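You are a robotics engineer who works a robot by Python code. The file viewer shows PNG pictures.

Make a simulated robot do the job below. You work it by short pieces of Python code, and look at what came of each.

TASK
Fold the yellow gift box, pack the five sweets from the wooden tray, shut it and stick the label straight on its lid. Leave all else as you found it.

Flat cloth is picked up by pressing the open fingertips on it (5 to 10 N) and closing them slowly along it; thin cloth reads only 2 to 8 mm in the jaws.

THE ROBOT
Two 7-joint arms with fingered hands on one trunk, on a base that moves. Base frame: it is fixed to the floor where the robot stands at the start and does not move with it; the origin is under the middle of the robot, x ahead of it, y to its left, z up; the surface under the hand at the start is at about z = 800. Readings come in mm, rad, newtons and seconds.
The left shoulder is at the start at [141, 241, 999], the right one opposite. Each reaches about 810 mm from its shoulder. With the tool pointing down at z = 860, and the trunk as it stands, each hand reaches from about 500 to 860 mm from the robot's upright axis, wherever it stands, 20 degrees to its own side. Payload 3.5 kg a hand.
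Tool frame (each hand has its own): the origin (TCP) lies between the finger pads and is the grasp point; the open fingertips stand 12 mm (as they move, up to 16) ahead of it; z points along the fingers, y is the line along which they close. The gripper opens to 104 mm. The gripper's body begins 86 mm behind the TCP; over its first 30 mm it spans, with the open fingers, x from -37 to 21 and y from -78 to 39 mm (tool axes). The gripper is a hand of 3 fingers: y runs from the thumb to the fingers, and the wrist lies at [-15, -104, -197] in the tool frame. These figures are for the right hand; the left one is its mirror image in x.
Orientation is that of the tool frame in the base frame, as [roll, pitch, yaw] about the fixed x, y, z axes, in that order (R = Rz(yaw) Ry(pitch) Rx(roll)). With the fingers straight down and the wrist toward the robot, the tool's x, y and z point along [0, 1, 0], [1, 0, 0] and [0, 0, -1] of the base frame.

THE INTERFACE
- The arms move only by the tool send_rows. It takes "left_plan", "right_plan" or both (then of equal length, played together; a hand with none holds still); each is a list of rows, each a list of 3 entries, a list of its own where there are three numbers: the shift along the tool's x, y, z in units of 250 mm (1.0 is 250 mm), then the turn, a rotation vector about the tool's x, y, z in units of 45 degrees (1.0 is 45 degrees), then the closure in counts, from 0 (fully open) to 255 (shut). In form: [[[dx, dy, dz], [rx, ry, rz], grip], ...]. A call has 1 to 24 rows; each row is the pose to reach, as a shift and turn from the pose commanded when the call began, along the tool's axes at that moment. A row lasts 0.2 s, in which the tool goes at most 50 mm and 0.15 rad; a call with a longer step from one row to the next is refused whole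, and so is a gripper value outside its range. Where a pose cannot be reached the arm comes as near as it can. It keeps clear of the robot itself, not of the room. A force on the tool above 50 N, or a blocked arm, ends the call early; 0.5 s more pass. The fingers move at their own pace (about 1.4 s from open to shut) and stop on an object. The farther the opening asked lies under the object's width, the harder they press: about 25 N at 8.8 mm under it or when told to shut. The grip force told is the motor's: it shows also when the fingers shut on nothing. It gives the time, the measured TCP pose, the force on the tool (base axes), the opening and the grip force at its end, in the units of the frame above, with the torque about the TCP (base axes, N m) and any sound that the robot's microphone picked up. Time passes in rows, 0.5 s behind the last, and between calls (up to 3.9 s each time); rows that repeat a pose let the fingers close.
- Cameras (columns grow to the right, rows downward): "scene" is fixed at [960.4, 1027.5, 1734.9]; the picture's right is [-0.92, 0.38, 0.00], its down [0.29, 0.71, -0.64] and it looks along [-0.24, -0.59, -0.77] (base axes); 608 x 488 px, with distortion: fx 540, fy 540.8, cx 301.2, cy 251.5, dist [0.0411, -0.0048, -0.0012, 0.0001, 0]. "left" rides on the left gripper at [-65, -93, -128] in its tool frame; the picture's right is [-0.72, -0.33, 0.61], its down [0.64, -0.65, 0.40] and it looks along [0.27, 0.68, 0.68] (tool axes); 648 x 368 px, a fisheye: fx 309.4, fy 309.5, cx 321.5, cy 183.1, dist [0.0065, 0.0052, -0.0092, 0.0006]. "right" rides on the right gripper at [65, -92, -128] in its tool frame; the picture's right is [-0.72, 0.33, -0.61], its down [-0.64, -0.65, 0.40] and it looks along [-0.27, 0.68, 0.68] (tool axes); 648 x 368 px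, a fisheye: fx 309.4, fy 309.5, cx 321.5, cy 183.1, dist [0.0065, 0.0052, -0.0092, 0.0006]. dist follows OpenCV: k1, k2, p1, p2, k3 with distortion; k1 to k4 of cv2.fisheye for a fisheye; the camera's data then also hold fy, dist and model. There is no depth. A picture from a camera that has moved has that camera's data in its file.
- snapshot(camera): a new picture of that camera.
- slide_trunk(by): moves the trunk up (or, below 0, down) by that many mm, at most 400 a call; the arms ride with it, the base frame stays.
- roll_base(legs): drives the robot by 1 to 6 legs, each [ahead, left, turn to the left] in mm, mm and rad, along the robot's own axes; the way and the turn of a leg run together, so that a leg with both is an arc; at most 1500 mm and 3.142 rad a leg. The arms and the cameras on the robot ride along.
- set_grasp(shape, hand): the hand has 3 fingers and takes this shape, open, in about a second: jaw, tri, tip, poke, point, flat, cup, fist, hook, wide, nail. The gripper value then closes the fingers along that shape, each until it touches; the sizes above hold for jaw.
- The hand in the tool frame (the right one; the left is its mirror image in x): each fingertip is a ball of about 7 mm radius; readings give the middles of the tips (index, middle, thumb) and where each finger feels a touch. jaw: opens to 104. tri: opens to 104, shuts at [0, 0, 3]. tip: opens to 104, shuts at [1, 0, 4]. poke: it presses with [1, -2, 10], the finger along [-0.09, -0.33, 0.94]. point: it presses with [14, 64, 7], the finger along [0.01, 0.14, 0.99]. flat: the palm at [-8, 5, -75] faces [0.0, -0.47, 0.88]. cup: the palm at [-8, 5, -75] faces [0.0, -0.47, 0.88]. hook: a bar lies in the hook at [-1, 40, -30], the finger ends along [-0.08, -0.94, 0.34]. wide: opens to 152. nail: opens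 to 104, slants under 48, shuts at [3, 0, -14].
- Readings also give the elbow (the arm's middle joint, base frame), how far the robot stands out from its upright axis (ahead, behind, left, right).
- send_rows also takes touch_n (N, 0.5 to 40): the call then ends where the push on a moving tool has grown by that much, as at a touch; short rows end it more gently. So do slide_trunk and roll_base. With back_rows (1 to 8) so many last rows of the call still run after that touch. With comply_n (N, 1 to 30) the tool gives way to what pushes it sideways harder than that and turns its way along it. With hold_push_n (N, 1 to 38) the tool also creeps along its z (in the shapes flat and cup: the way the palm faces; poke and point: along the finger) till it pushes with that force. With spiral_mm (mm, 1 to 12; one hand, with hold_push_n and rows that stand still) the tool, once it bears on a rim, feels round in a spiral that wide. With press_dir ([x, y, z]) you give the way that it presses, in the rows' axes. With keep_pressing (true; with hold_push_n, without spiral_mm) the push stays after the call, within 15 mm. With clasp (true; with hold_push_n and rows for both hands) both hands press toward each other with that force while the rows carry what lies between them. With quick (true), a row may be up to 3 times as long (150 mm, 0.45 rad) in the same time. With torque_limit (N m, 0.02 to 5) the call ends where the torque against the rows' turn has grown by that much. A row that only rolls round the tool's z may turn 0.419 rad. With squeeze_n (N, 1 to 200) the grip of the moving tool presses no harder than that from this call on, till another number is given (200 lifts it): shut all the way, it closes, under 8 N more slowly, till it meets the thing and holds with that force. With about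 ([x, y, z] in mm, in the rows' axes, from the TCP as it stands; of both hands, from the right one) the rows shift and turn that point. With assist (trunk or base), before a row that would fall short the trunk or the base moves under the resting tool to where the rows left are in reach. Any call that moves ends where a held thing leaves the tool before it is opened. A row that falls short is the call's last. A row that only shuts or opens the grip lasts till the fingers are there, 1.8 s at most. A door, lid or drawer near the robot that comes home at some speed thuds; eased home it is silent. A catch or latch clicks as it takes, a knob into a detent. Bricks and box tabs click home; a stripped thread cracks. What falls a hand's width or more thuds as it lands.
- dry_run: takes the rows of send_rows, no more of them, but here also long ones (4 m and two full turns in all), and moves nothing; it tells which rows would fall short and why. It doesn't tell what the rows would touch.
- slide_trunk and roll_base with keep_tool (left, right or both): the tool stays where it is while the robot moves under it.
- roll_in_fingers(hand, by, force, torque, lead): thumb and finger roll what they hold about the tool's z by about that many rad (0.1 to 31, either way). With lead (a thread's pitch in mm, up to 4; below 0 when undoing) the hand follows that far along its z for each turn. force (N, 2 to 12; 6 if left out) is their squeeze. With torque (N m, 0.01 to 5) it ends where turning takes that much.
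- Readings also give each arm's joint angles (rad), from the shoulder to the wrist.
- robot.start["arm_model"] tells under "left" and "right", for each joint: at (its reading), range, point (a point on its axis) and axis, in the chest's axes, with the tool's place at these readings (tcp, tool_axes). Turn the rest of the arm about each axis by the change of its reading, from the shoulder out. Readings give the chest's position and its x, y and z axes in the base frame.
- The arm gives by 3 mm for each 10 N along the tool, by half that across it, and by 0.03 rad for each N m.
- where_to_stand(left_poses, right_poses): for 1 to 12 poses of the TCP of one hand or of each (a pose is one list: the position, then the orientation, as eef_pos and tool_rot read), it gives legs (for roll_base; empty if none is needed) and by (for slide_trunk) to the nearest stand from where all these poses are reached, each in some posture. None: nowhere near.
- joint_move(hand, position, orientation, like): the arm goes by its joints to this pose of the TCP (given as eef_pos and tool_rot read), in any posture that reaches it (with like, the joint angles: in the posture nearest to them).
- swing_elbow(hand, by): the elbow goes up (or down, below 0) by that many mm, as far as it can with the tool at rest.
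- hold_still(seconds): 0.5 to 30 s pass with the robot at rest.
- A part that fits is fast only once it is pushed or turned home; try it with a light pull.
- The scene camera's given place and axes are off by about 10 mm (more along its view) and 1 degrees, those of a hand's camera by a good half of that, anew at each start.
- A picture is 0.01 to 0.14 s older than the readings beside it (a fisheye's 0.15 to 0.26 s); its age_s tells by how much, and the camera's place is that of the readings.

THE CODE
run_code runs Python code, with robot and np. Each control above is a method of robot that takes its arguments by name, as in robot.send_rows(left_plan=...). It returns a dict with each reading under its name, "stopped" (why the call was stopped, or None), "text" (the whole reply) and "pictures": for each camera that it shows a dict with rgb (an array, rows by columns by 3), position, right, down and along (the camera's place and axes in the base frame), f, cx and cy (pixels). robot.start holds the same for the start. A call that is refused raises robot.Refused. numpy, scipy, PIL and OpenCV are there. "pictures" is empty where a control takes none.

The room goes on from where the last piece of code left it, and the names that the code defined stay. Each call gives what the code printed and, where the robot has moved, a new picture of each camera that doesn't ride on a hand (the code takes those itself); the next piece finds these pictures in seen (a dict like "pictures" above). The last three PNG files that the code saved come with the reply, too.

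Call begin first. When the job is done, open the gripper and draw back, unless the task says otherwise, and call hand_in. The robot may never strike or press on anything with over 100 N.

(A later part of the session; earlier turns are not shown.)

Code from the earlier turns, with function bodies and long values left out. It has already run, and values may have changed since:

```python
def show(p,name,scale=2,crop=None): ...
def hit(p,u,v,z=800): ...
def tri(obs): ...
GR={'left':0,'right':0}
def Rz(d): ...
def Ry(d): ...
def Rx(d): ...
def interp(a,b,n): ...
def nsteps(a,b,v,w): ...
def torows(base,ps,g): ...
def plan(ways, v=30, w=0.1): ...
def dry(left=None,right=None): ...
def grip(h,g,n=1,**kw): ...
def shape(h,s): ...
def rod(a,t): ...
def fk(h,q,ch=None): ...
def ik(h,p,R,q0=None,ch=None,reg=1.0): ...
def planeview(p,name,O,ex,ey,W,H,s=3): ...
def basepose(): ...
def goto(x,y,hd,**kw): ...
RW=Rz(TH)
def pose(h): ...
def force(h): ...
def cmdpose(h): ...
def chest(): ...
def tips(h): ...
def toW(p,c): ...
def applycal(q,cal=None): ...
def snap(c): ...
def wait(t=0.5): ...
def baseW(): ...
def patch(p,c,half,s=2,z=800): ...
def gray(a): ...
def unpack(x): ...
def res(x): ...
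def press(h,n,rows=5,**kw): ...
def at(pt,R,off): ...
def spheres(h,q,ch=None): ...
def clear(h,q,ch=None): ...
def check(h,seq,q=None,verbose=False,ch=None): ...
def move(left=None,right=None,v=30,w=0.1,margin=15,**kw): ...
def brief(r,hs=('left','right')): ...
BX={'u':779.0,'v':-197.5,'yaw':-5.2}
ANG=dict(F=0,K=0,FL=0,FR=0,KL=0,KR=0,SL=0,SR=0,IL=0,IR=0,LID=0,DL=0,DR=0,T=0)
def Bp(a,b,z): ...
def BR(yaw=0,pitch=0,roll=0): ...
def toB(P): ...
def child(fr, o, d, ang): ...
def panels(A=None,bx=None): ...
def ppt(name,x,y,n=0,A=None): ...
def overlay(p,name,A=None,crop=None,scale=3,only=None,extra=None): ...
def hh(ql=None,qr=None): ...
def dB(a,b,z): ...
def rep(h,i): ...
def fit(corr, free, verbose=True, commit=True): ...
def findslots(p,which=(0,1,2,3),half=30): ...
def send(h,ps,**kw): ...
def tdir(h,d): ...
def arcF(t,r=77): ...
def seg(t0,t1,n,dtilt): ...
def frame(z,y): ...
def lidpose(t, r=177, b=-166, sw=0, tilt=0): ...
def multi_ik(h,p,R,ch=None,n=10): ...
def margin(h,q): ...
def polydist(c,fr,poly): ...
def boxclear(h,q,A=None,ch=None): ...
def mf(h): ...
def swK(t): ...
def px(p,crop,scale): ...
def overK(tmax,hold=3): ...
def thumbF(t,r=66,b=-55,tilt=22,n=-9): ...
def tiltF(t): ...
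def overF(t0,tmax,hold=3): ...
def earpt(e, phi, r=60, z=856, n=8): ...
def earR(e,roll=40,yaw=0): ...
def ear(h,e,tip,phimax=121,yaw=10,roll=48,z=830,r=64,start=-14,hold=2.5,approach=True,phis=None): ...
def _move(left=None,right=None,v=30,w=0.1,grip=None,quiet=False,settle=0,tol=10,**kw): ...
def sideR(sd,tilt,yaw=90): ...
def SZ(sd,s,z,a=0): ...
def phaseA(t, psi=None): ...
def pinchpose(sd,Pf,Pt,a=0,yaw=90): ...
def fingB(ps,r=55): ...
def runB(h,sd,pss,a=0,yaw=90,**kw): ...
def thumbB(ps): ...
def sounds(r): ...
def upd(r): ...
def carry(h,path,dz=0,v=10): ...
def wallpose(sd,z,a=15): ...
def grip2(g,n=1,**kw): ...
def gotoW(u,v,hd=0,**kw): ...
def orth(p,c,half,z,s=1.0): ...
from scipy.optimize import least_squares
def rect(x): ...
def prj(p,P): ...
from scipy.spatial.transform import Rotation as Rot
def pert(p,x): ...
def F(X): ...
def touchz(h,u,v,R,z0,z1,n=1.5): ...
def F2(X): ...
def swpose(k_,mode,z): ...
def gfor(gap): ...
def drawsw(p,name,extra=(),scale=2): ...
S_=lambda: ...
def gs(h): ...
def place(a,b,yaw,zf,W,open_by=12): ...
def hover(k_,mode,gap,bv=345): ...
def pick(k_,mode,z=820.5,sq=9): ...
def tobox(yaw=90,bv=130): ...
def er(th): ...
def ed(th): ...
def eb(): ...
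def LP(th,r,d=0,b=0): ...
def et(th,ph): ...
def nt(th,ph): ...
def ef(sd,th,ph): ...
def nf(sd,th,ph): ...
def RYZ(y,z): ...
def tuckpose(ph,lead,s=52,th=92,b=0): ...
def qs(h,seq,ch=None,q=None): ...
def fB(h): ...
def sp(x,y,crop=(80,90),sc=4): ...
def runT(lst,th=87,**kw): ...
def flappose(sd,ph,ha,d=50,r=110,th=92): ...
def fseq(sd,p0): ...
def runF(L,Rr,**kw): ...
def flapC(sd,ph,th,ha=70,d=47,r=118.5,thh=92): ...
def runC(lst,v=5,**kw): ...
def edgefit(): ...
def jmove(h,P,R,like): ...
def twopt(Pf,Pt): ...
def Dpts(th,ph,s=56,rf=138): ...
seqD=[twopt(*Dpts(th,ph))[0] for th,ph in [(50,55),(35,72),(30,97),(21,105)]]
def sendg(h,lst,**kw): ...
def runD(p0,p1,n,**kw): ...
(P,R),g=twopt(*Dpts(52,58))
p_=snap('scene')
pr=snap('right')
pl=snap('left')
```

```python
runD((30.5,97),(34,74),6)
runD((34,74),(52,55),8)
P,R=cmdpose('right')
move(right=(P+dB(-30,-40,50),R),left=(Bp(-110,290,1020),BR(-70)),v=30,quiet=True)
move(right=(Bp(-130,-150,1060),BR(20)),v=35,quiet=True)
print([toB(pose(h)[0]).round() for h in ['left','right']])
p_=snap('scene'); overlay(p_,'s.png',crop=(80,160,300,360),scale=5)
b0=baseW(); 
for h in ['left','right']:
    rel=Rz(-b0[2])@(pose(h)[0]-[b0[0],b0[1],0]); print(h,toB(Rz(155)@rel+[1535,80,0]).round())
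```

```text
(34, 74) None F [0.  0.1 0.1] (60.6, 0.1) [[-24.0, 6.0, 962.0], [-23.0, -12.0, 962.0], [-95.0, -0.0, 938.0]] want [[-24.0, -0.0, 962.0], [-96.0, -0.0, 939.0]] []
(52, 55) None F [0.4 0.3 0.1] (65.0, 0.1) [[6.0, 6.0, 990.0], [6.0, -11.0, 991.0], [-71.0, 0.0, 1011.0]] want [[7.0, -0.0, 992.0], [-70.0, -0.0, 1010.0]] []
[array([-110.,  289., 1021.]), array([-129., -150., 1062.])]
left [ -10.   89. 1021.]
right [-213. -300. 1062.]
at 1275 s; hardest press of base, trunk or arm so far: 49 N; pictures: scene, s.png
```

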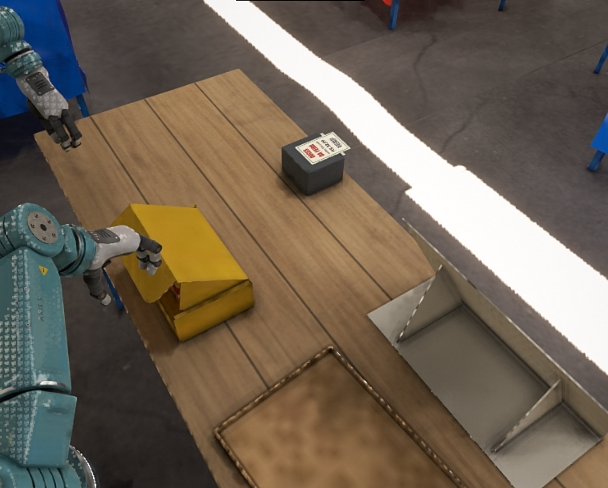

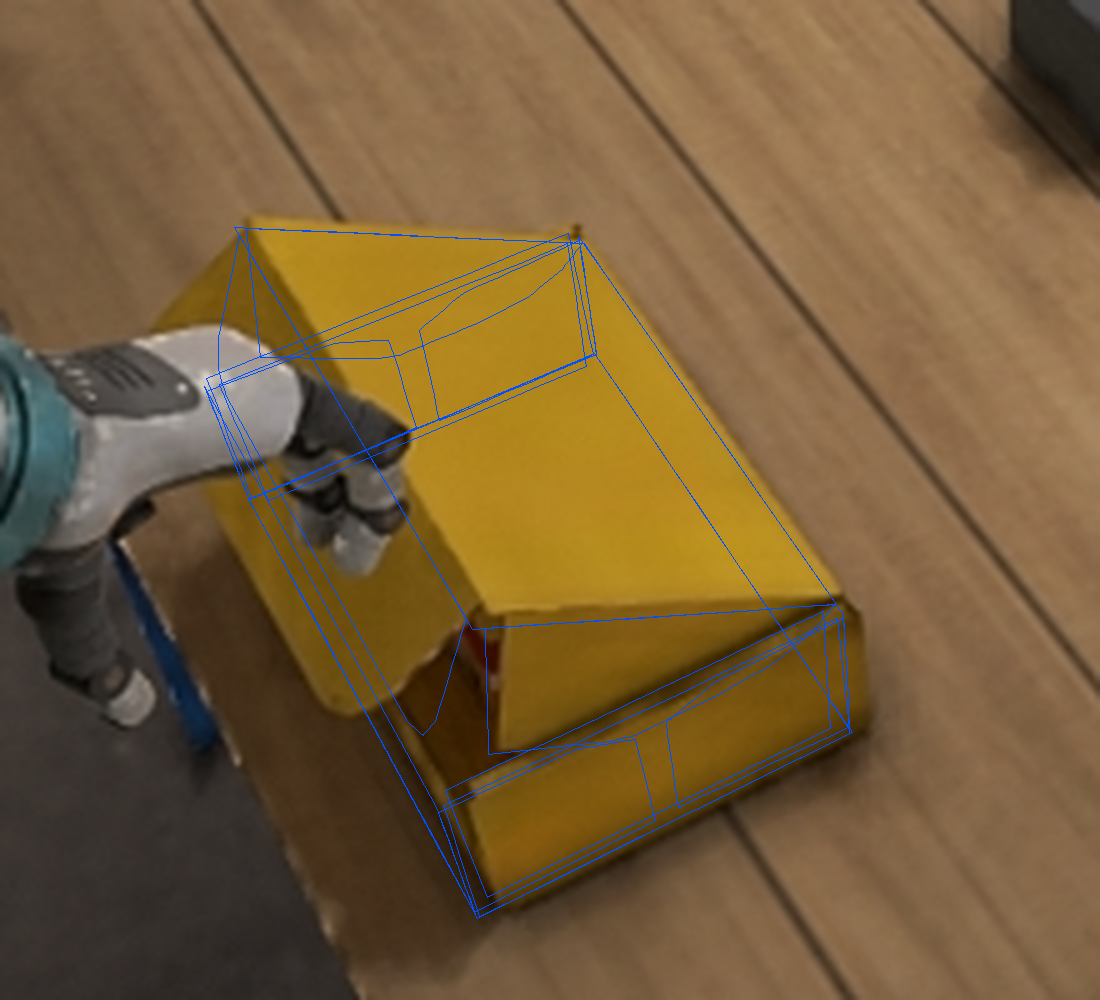

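```python
q=lambda x,y: sp(x,y,(80,160),5)
ds=[hit(p_,*q(508,911),801)-hit(p_,*q(495,918),801),hit(p_,*q(577,228),880)-hit(p_,*q(569,235),880),hit(p_,*q(843,596),880)-hit(p_,*q(831,602),880)]
print(np.round(ds,1))
m=np.mean(ds,0); BX['u']+=m[0]; BX['v']+=m[1]
P,R=cmdpose('left'); move(left=(P+dB(-20,20,30),R),v=30,quiet=True)
gotoW(1530,80,155)
grip('left',215,1)
Rb=BR(-90,20); print(Rb.round(2),[toB(Bp(0,0,0)+Rb@np.array([15,-104,-197])).round()])
move(left=(Bp(-40,250,960),BR(-70)),right=(Bp(-130,-150,1040),BR(20)),v=35,quiet=True); wait(0.5)
ANG['LID']=61; ANG['T']=64
pr=snap('right'); overlay(pr,'r.png',scale=2)
pl=snap('left'); overlay(pl,'l.png',scale=2)
p_=snap('scene'); overlay(p_,'s.png',crop=(80,160,300,360),scale=5)
```

```text
[[-5.6 -0.2  0. ]
 [-4.8 -2.1  0. ]
 [-5.4 -0.1 -0. ]]
[1487.5, 352.6, 2.89] None
[[-1.   0.   0. ]
 [ 0.   0.9  0.3]
 [ 0.   0.3 -0.9]] [array([ 15., 165., 150.])]
at 1281 s; hardest press of base, trunk or arm so far: 49 N; pictures: scene, r.png, l.png, s.png
```

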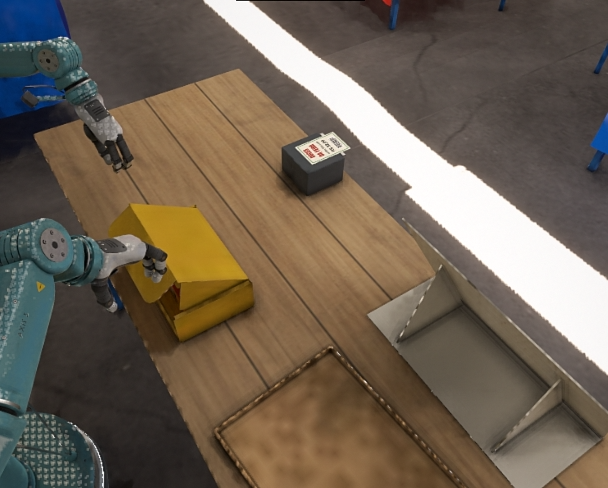

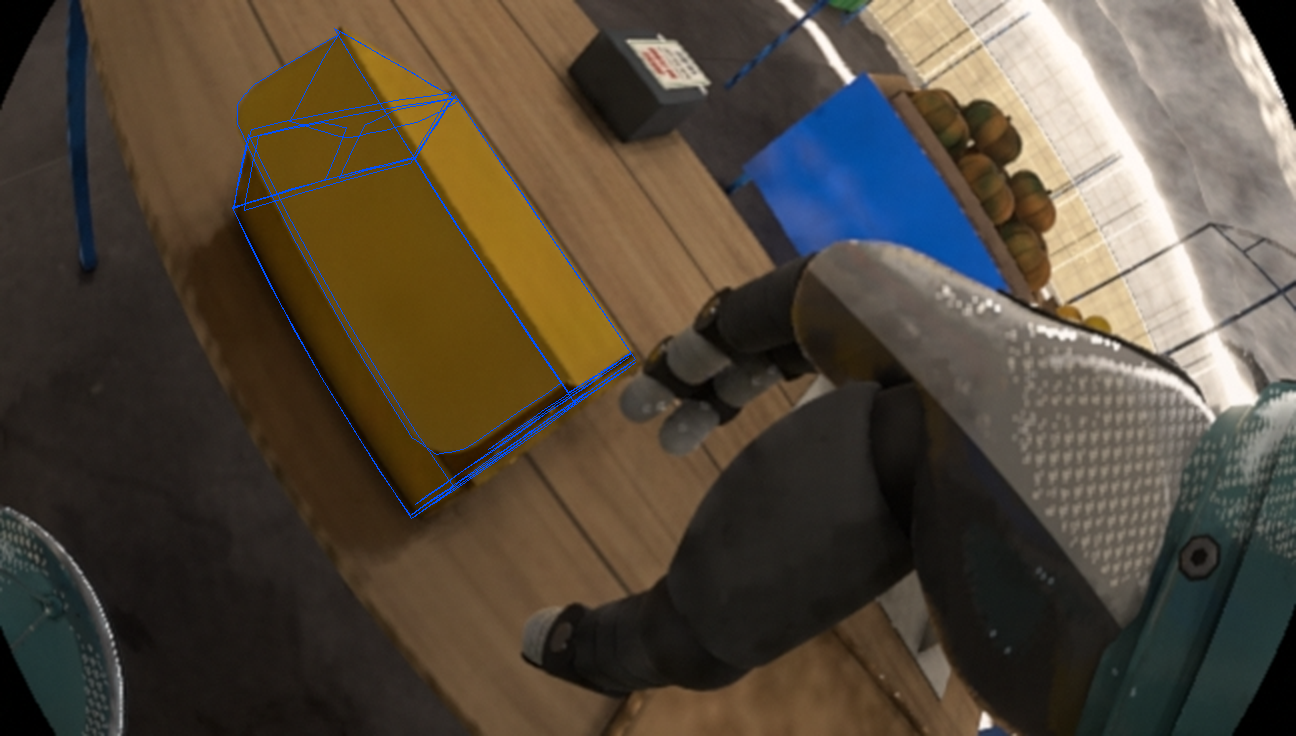

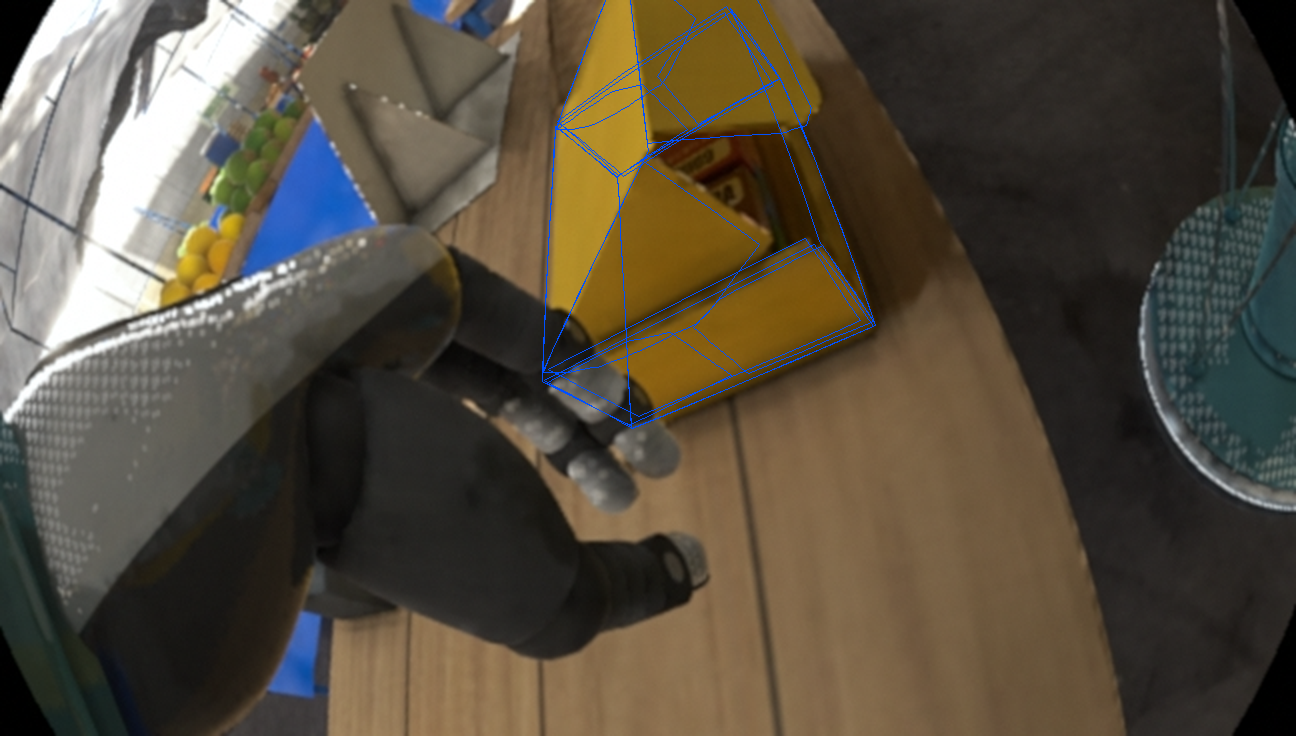

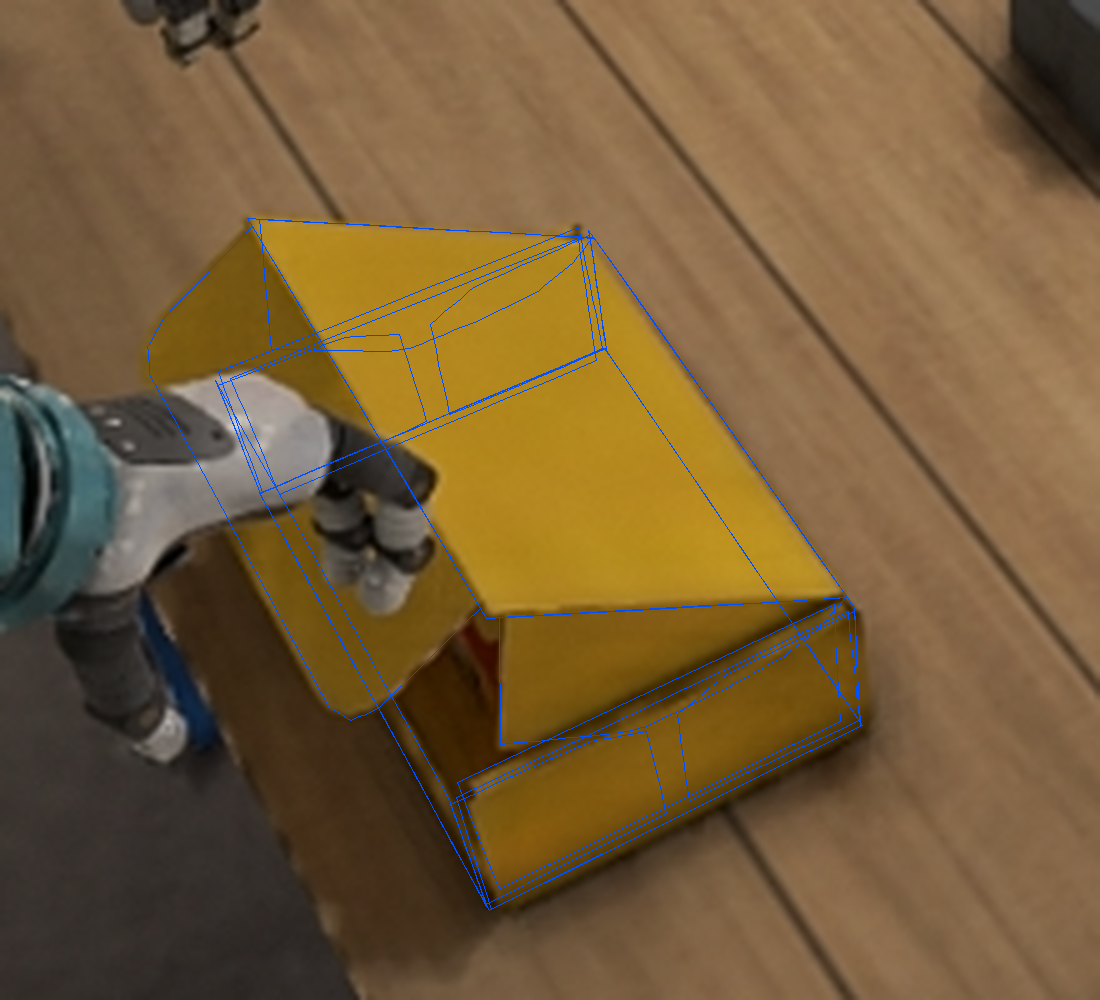

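```python
Rs=Rot.from_rotvec(np.radians(12)*eb()).as_matrix()@BR(-86,20)
move(left=(Bp(100,170,960),Rs),v=35,w=0.12,quiet=True)
move(left=[(Bp(116,40,910),Rs),(Bp(112,30,858),Rs)],v=20,quiet=True)
print([toB(t).round(1).tolist() for t in tips('left')],fB('left'),S_()['left_joint angles'])
for a_ in [103,100,98,96.5,95]:
    move(left=(Bp(a_,30,858),Rs),v=3,quiet=True)
    t=S_().get('left_touch'); print(a_,[toB(x).round(1).tolist() for x in tips('left')],fB('left'),t)
    if t: break
wait(0.5)
pl=snap('left'); overlay(pl,'l.png',scale=2)
```

```text
[[109.1, 16.6, 859.9], [124.7, 18.6, 856.9], [110.6, 45.8, 849.8]] [-0.   0.4  0.2] [1.48, 0.782, -1.337, 0.843, 2.391, -1.155, -1.206]
103 [[98.3, 11.6, 860.8], [113.9, 13.7, 858.0], [99.6, 40.7, 850.4]] [-0.1 -0.3  0. ] None
100 [[95.9, 14.4, 859.4], [111.4, 16.3, 856.4], [97.3, 43.5, 849.1]] [ 0.8 -0.3  0.5] None
98 [[94.8, 14.8, 859.1], [110.3, 16.7, 856.1], [96.2, 43.9, 848.8]] [-0.3  0.4  0.2] None
96.5 [[92.4, 12.7, 860.9], [107.9, 14.7, 857.9], [93.7, 41.8, 850.6]] [ 0.8 -0.1 -1. ] None
95 [[91.6, 13.8, 858.5], [107.1, 15.8, 855.5], [93.0, 42.9, 848.2]] [ 0.1 -0.1  0.9] None
at 1289 s; hardest press of base, trunk or arm so far: 49 N; pictures: scene, l.png
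```

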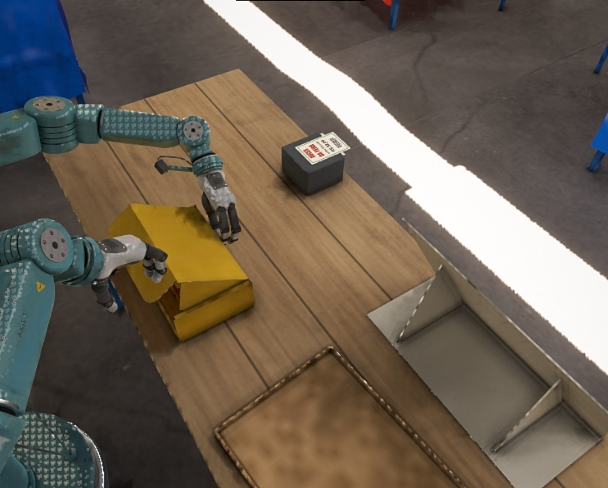

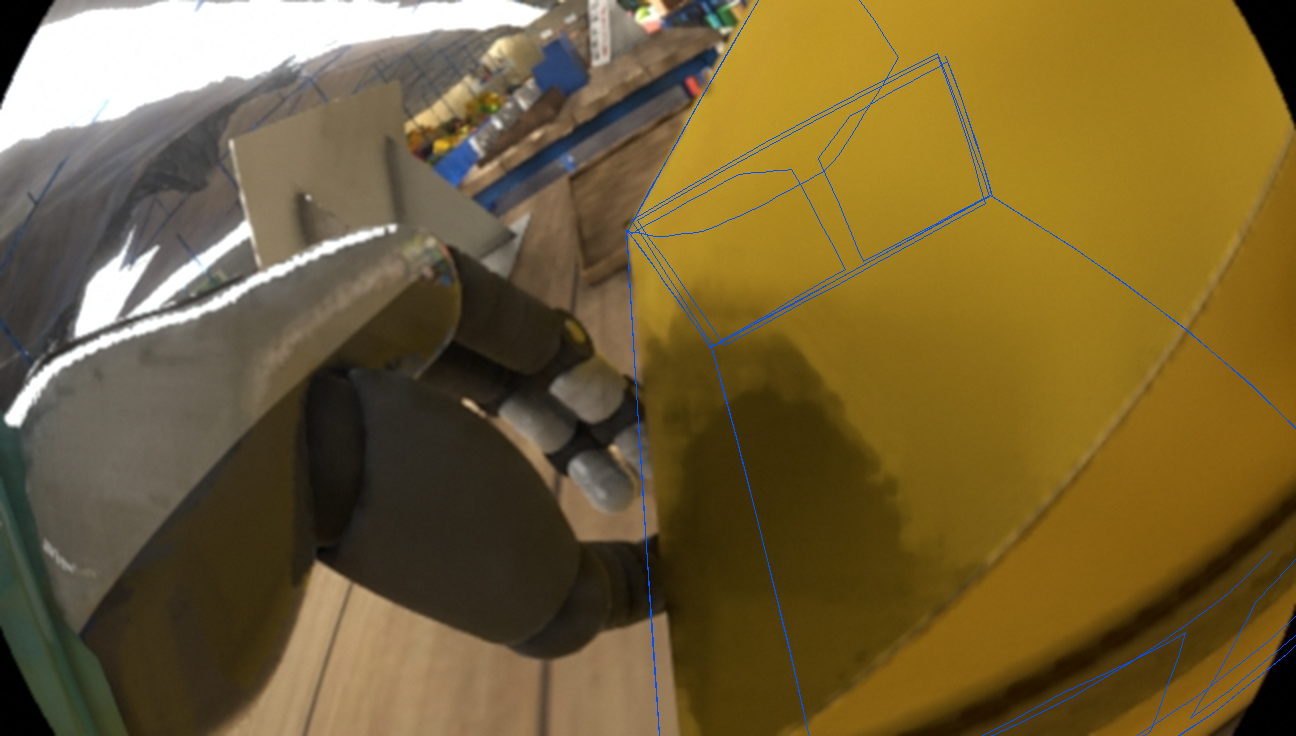

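```python
for a_ in [93.8,92.6,91.5,90.5]:
    move(left=(Bp(a_,30,858),Rs),v=3,quiet=True)
    t=S_().get('left_touch'); print(a_,[toB(x).round(1).tolist() for x in tips('left')],fB('left'),t)
    if t: break
HA=84.0; ANG['K']=89.3
(P,R),g=twopt(*Dpts(35,52))
grip('right',int(g),1,squeeze_n=20)
move(right=(P+dB(-20,0,45),R),v=30,w=0.12,quiet=True); move(right=(P,R),v=12,quiet=True)
runD((35,52),(33,70),6)
runD((33,70),(32,88),7)
runD((32,88),(31,98),6)
runD((31,98),(30,105),5)
print(fB('left'),S_().get('left_touch'))
wait(0.5); ANG['LID']=90.7-30; ANG['T']=105
p_=snap('scene'); overlay(p_,'s.png',crop=(80,160,300,360),scale=5)
pr=snap('right'); show(pr,'r.png',scale=2)
```

```text
93.8 [[88.6, 13.0, 859.3], [104.1, 15.0, 856.3], [89.9, 42.1, 849.0]] [ 2.3 -0.4 -0.2] [[-11.0, 15.3, 4.9], None, None]
(33, 70) None F [-0.6  0.2  0.8] (61.7, 0.1) [[-28.0, 5.0, 961.0], [-26.0, -12.0, 960.0], [-103.0, -0.0, 939.0]] want [[-27.0, 0.0, 960.0], [-101.0, 0.0, 939.0]] [False, False, True]
(32, 88) None F [-1.3 -0.7  1.7] (57.6, 0.0) [[-27.0, 6.0, 958.0], [-27.0, -11.0, 958.0], [-91.0, 1.0, 922.0]] want [[-29.0, -0.0, 958.0], [-91.0, -0.0, 922.0]] [False, False, True]
(31, 98) None F [-2.2 -0.   1.7] (55.9, 0.0) [[-29.0, 5.0, 956.0], [-29.0, -13.0, 956.0], [-86.0, -0.0, 912.0]] want [[-30.0, -0.0, 956.0], [-84.0, -0.0, 913.0]] [False, False, True]
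(30, 105) None F [-2.4  1.1  1.7] (55.5, 0.0) [[-32.0, 7.0, 955.0], [-33.0, -10.0, 954.0], [-83.0, 1.0, 905.0]] want [[-31.0, -0.0, 954.0], [-78.0, 0.0, 907.0]] [False, False, True]
[ 0.3  0.1 -0.5] [[-12.1, 14.4, 5.1], None, None]
at 1303 s; hardest press of base, trunk or arm so far: 49 N; pictures: scene, s.png, r.png
```

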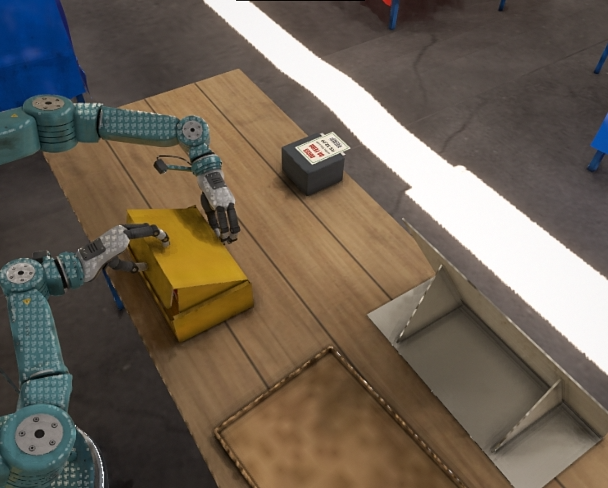

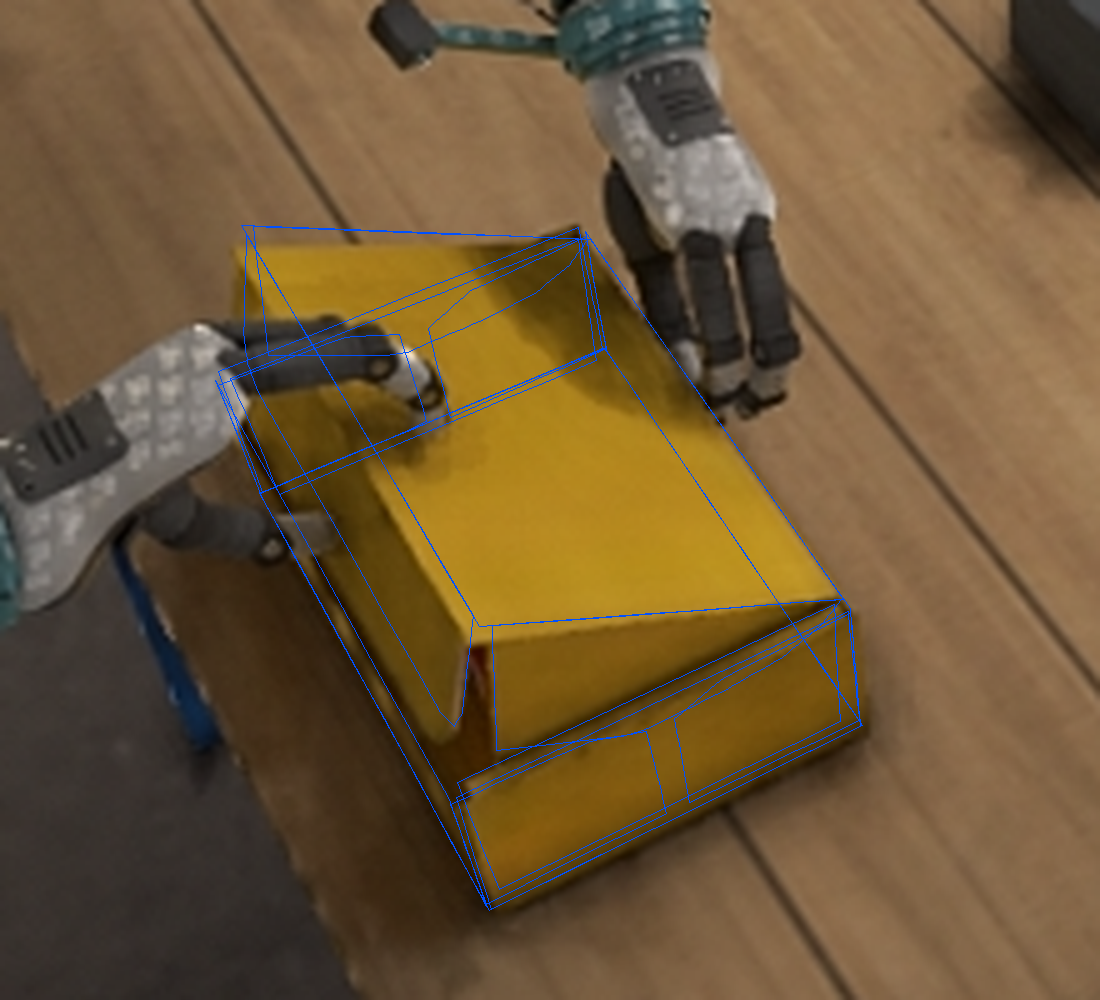

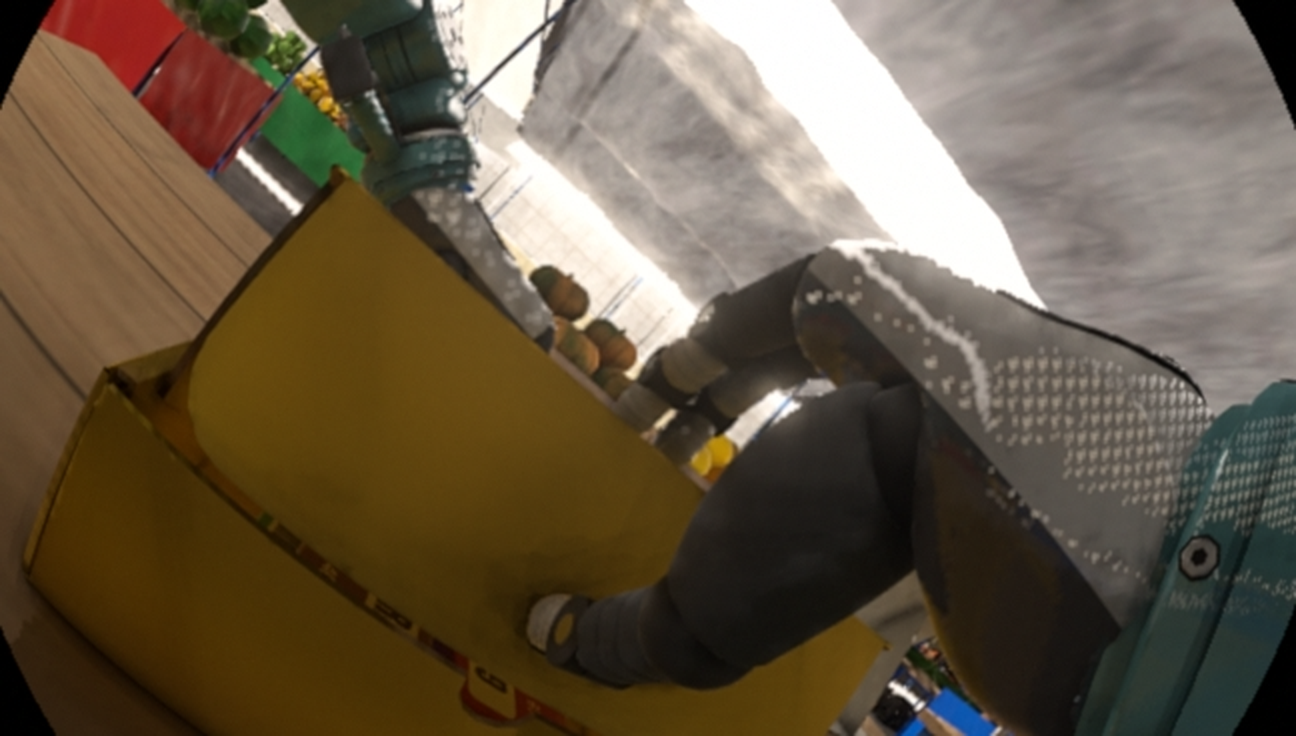

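```python
runD((30,105),(27.5,108),3)
runD((27.5,108),(24.5,108),3)
if fB('right')[2]<5: runD((24.5,108),(22,107),3)
wait(0.5); ANG['LID']=90.7-22; ANG['T']=102
p_=snap('scene'); show(p_,'s.png',crop=(80,160,300,360),scale=5)
pr=snap('right'); show(pr,'r.png',scale=2)
```

```text
(27.5, 108) None F [-4.3  0.5  2.6] (53.2, 0.0) [[-33.0, 6.0, 951.0], [-33.0, -10.0, 951.0], [-77.0, -0.0, 899.0]] want [[-34.0, 0.0, 949.0], [-76.0, 0.0, 899.0]] [False, False, True]
(24.5, 108) None F [-1.9  1.1  1.7] (51.6, 0.0) [[-40.0, 4.0, 942.0], [-41.0, -12.0, 942.0], [-81.0, -2.0, 889.0]] want [[-38.0, -0.0, 943.0], [-77.0, 0.0, 890.0]] [False, False, True]
(22, 107) None F [-2.5 -0.1  0.7] (51.5, 0.0) [[-39.0, 6.0, 938.0], [-39.0, -10.0, 938.0], [-78.0, 0.0, 884.0]] want [[-41.0, 0.0, 938.0], [-79.0, -0.0, 883.0]] [False, False, True]
at 1307 s; hardest press of base, trunk or arm so far: 49 N; pictures: scene, s.png, r.png
```

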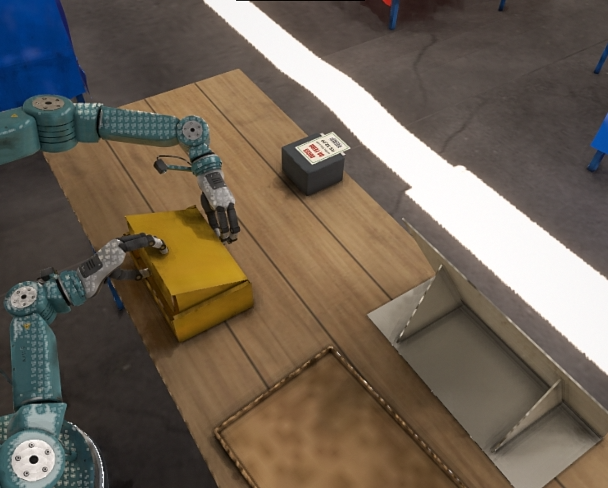

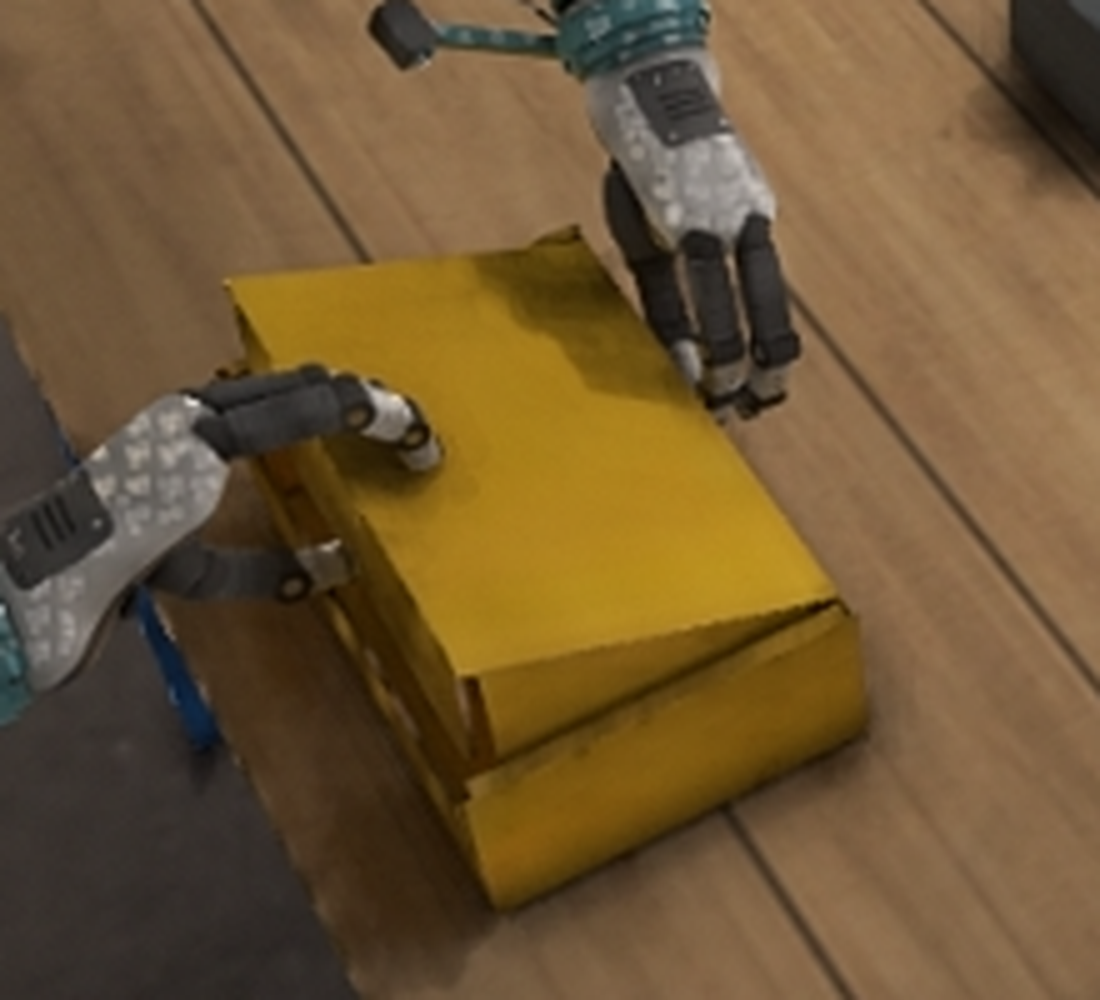

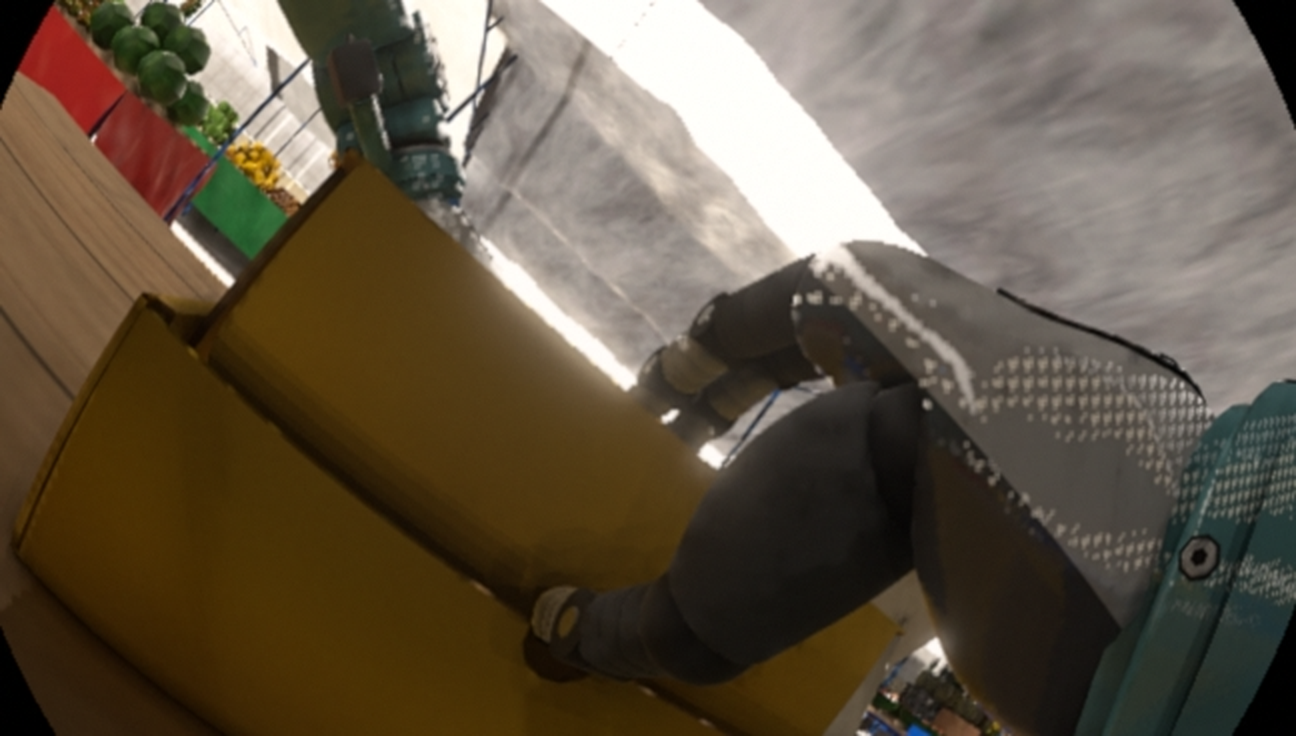

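```python
def runE(p0,p1,n,**kw):
    lst=[]
    for t in np.linspace(0,1,n+1)[1:]:
        th,oa,oz=np.array(p0)+(np.array(p1)-np.array(p0))*t
        Pf=LP(th,138,-8.5); lst.append(twopt(Pf,Pf+dB(oa,0,oz)))
    r=sendg('right',lst+[lst[-1]],**kw)
    print(p1,r['stopped'],'F',fB('right'),[toB(t).round(0).tolist() for t in tips('right')],[t is not None for t in S_().get('right_touch',[])],'left',fB('left'))
runE((22,-38,-55),(21.5,-50,-52),4)
runE((21.5,-50,-52),(21,-68,-25),7)
runE((21,-68,-25),(15,-70,-10),6)
runE((15,-70,-10),(9,-70,0),6)
runE((9,-70,0),(4,-70,5),6)
wait(0.5)
p_=snap('scene'); show(p_,'s.png',crop=(80,160,300,360),scale=5)
pr=snap('right'); show(pr,'r.png',scale=2)
```

```text
(21.5, -50, -52) None F [ 0.  -0.3 -0.3] [[-42.0, 5.0, 933.0], [-41.0, -13.0, 933.0], [-93.0, -1.0, 881.0]] [] left [-0.3  0.1  0.2]
(21, -68, -25) None F [ 0.1 -0.3  0.1] [[-41.0, 6.0, 936.0], [-40.0, -11.0, 935.0], [-109.0, 1.0, 912.0]] [] left [-0.3  0.4 -0.1]
(15, -70, -10) None F [1.5 0.4 2.5] [[-47.0, 7.0, 924.0], [-45.0, -10.0, 925.0], [-119.0, 1.0, 914.0]] [False, True, False] left [1.3 0.2 0. ]
(9, -70, 0) None F [-0.5 -0.4  0. ] [[-53.0, 6.0, 908.0], [-53.0, -11.0, 906.0], [-124.0, -2.0, 908.0]] [False, True, False] left [ 1.2 -0.2 -0.7]
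(4, -70, 5) None F [ 1.5 -1.7  2. ] [[-53.0, 7.0, 895.0], [-52.0, -10.0, 894.0], [-123.0, 0.0, 900.0]] [True, True, False] left [ 0.4 -0.3 -0.3]
at 1316 s; hardest press of base, trunk or arm so far: 49 N; pictures: scene, s.png, r.png
```

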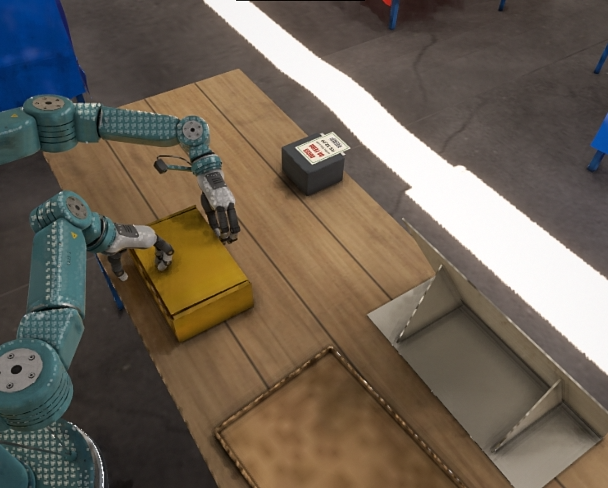

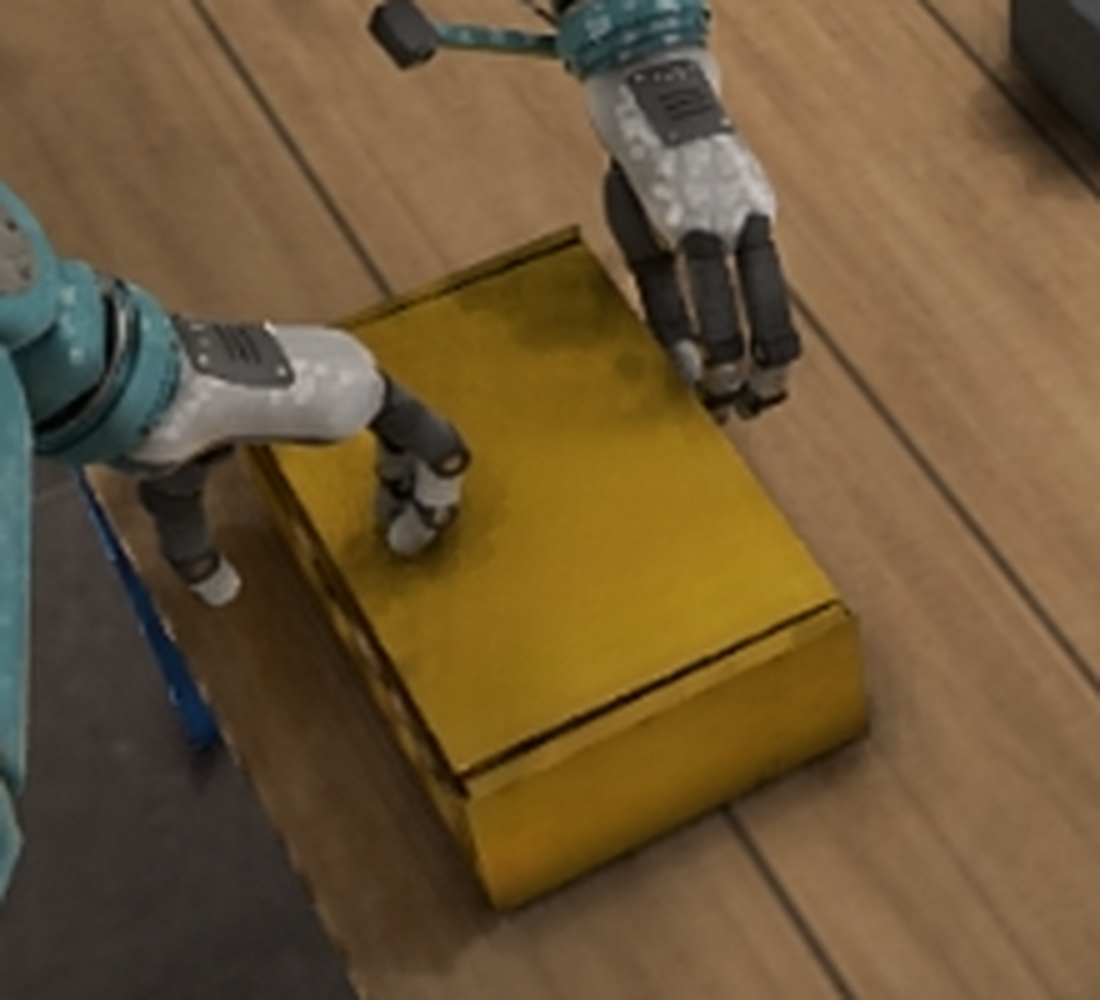

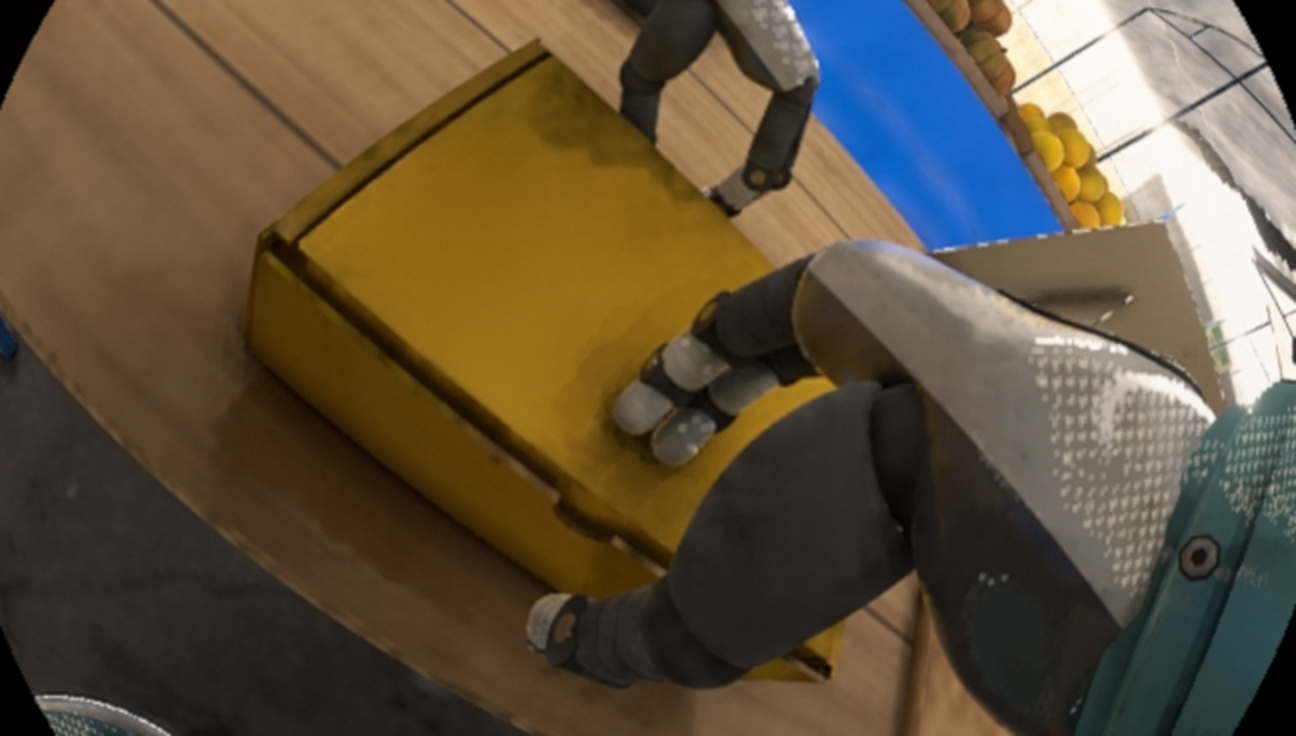

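```python
runE((4,-70,5),(2,-70,8),3)
runE((2,-70,8),(0.5,-70,10),3)
if fB('right')[2]<5: runE((0.5,-70,10),(-0.7,-70,10),2)
print(fB('right'))
P,R=cmdpose('right')
move(right=(P+[0,0,12],R),v=4,quiet=True); print(fB('right'))
move(right=(P+dB(-20,0,60),R),v=20,quiet=True)
P,R=cmdpose('left'); move(left=(P+dB(20,0,5),R),v=8,quiet=True); move(left=(Bp(110,60,960),R),v=25,quiet=True)
move(left=(Bp(-40,250,960),BR(-70)),right=(Bp(-130,-150,930),BR(20,25)),v=35,w=0.12,quiet=True); wait(0.5)
ANG['LID']=90.7; ANG['T']=87
p_=snap('scene'); overlay(p_,'s.png',crop=(80,160,300,360),scale=5)
pr=snap('right'); show(pr,'r.png',scale=2)
pl=snap('left'); show(pl,'l.png',scale=2)
```

```text
(2, -70, 8) None F [ 0.2 -1.4  2.2] [[-54.0, 6.0, 890.0], [-55.0, -10.0, 890.0], [-126.0, -0.0, 899.0]] [True, True, False] left [-0.3 -0.  -0.4]
(0.5, -70, 10) None F [ 0.5 -1.1  1.8] [[-52.0, 6.0, 889.0], [-52.0, -13.0, 888.0], [-124.0, -2.0, 900.0]] [True, False, False] left [ 0.2  0.1 -0.9]
(-0.7, -70, 10) None F [ 1.8 -0.8  5.4] [[-54.0, 7.0, 887.0], [-55.0, -11.0, 885.0], [-126.0, 0.0, 897.0]] [True, False, False] left [0.1 0.1 0.1]
[ 1.8 -0.8  5.4]
[-0.   0.3  0.1]
at 1325 s; hardest press of base, trunk or arm so far: 49 N; pictures: scene, s.png, r.png, l.png
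```

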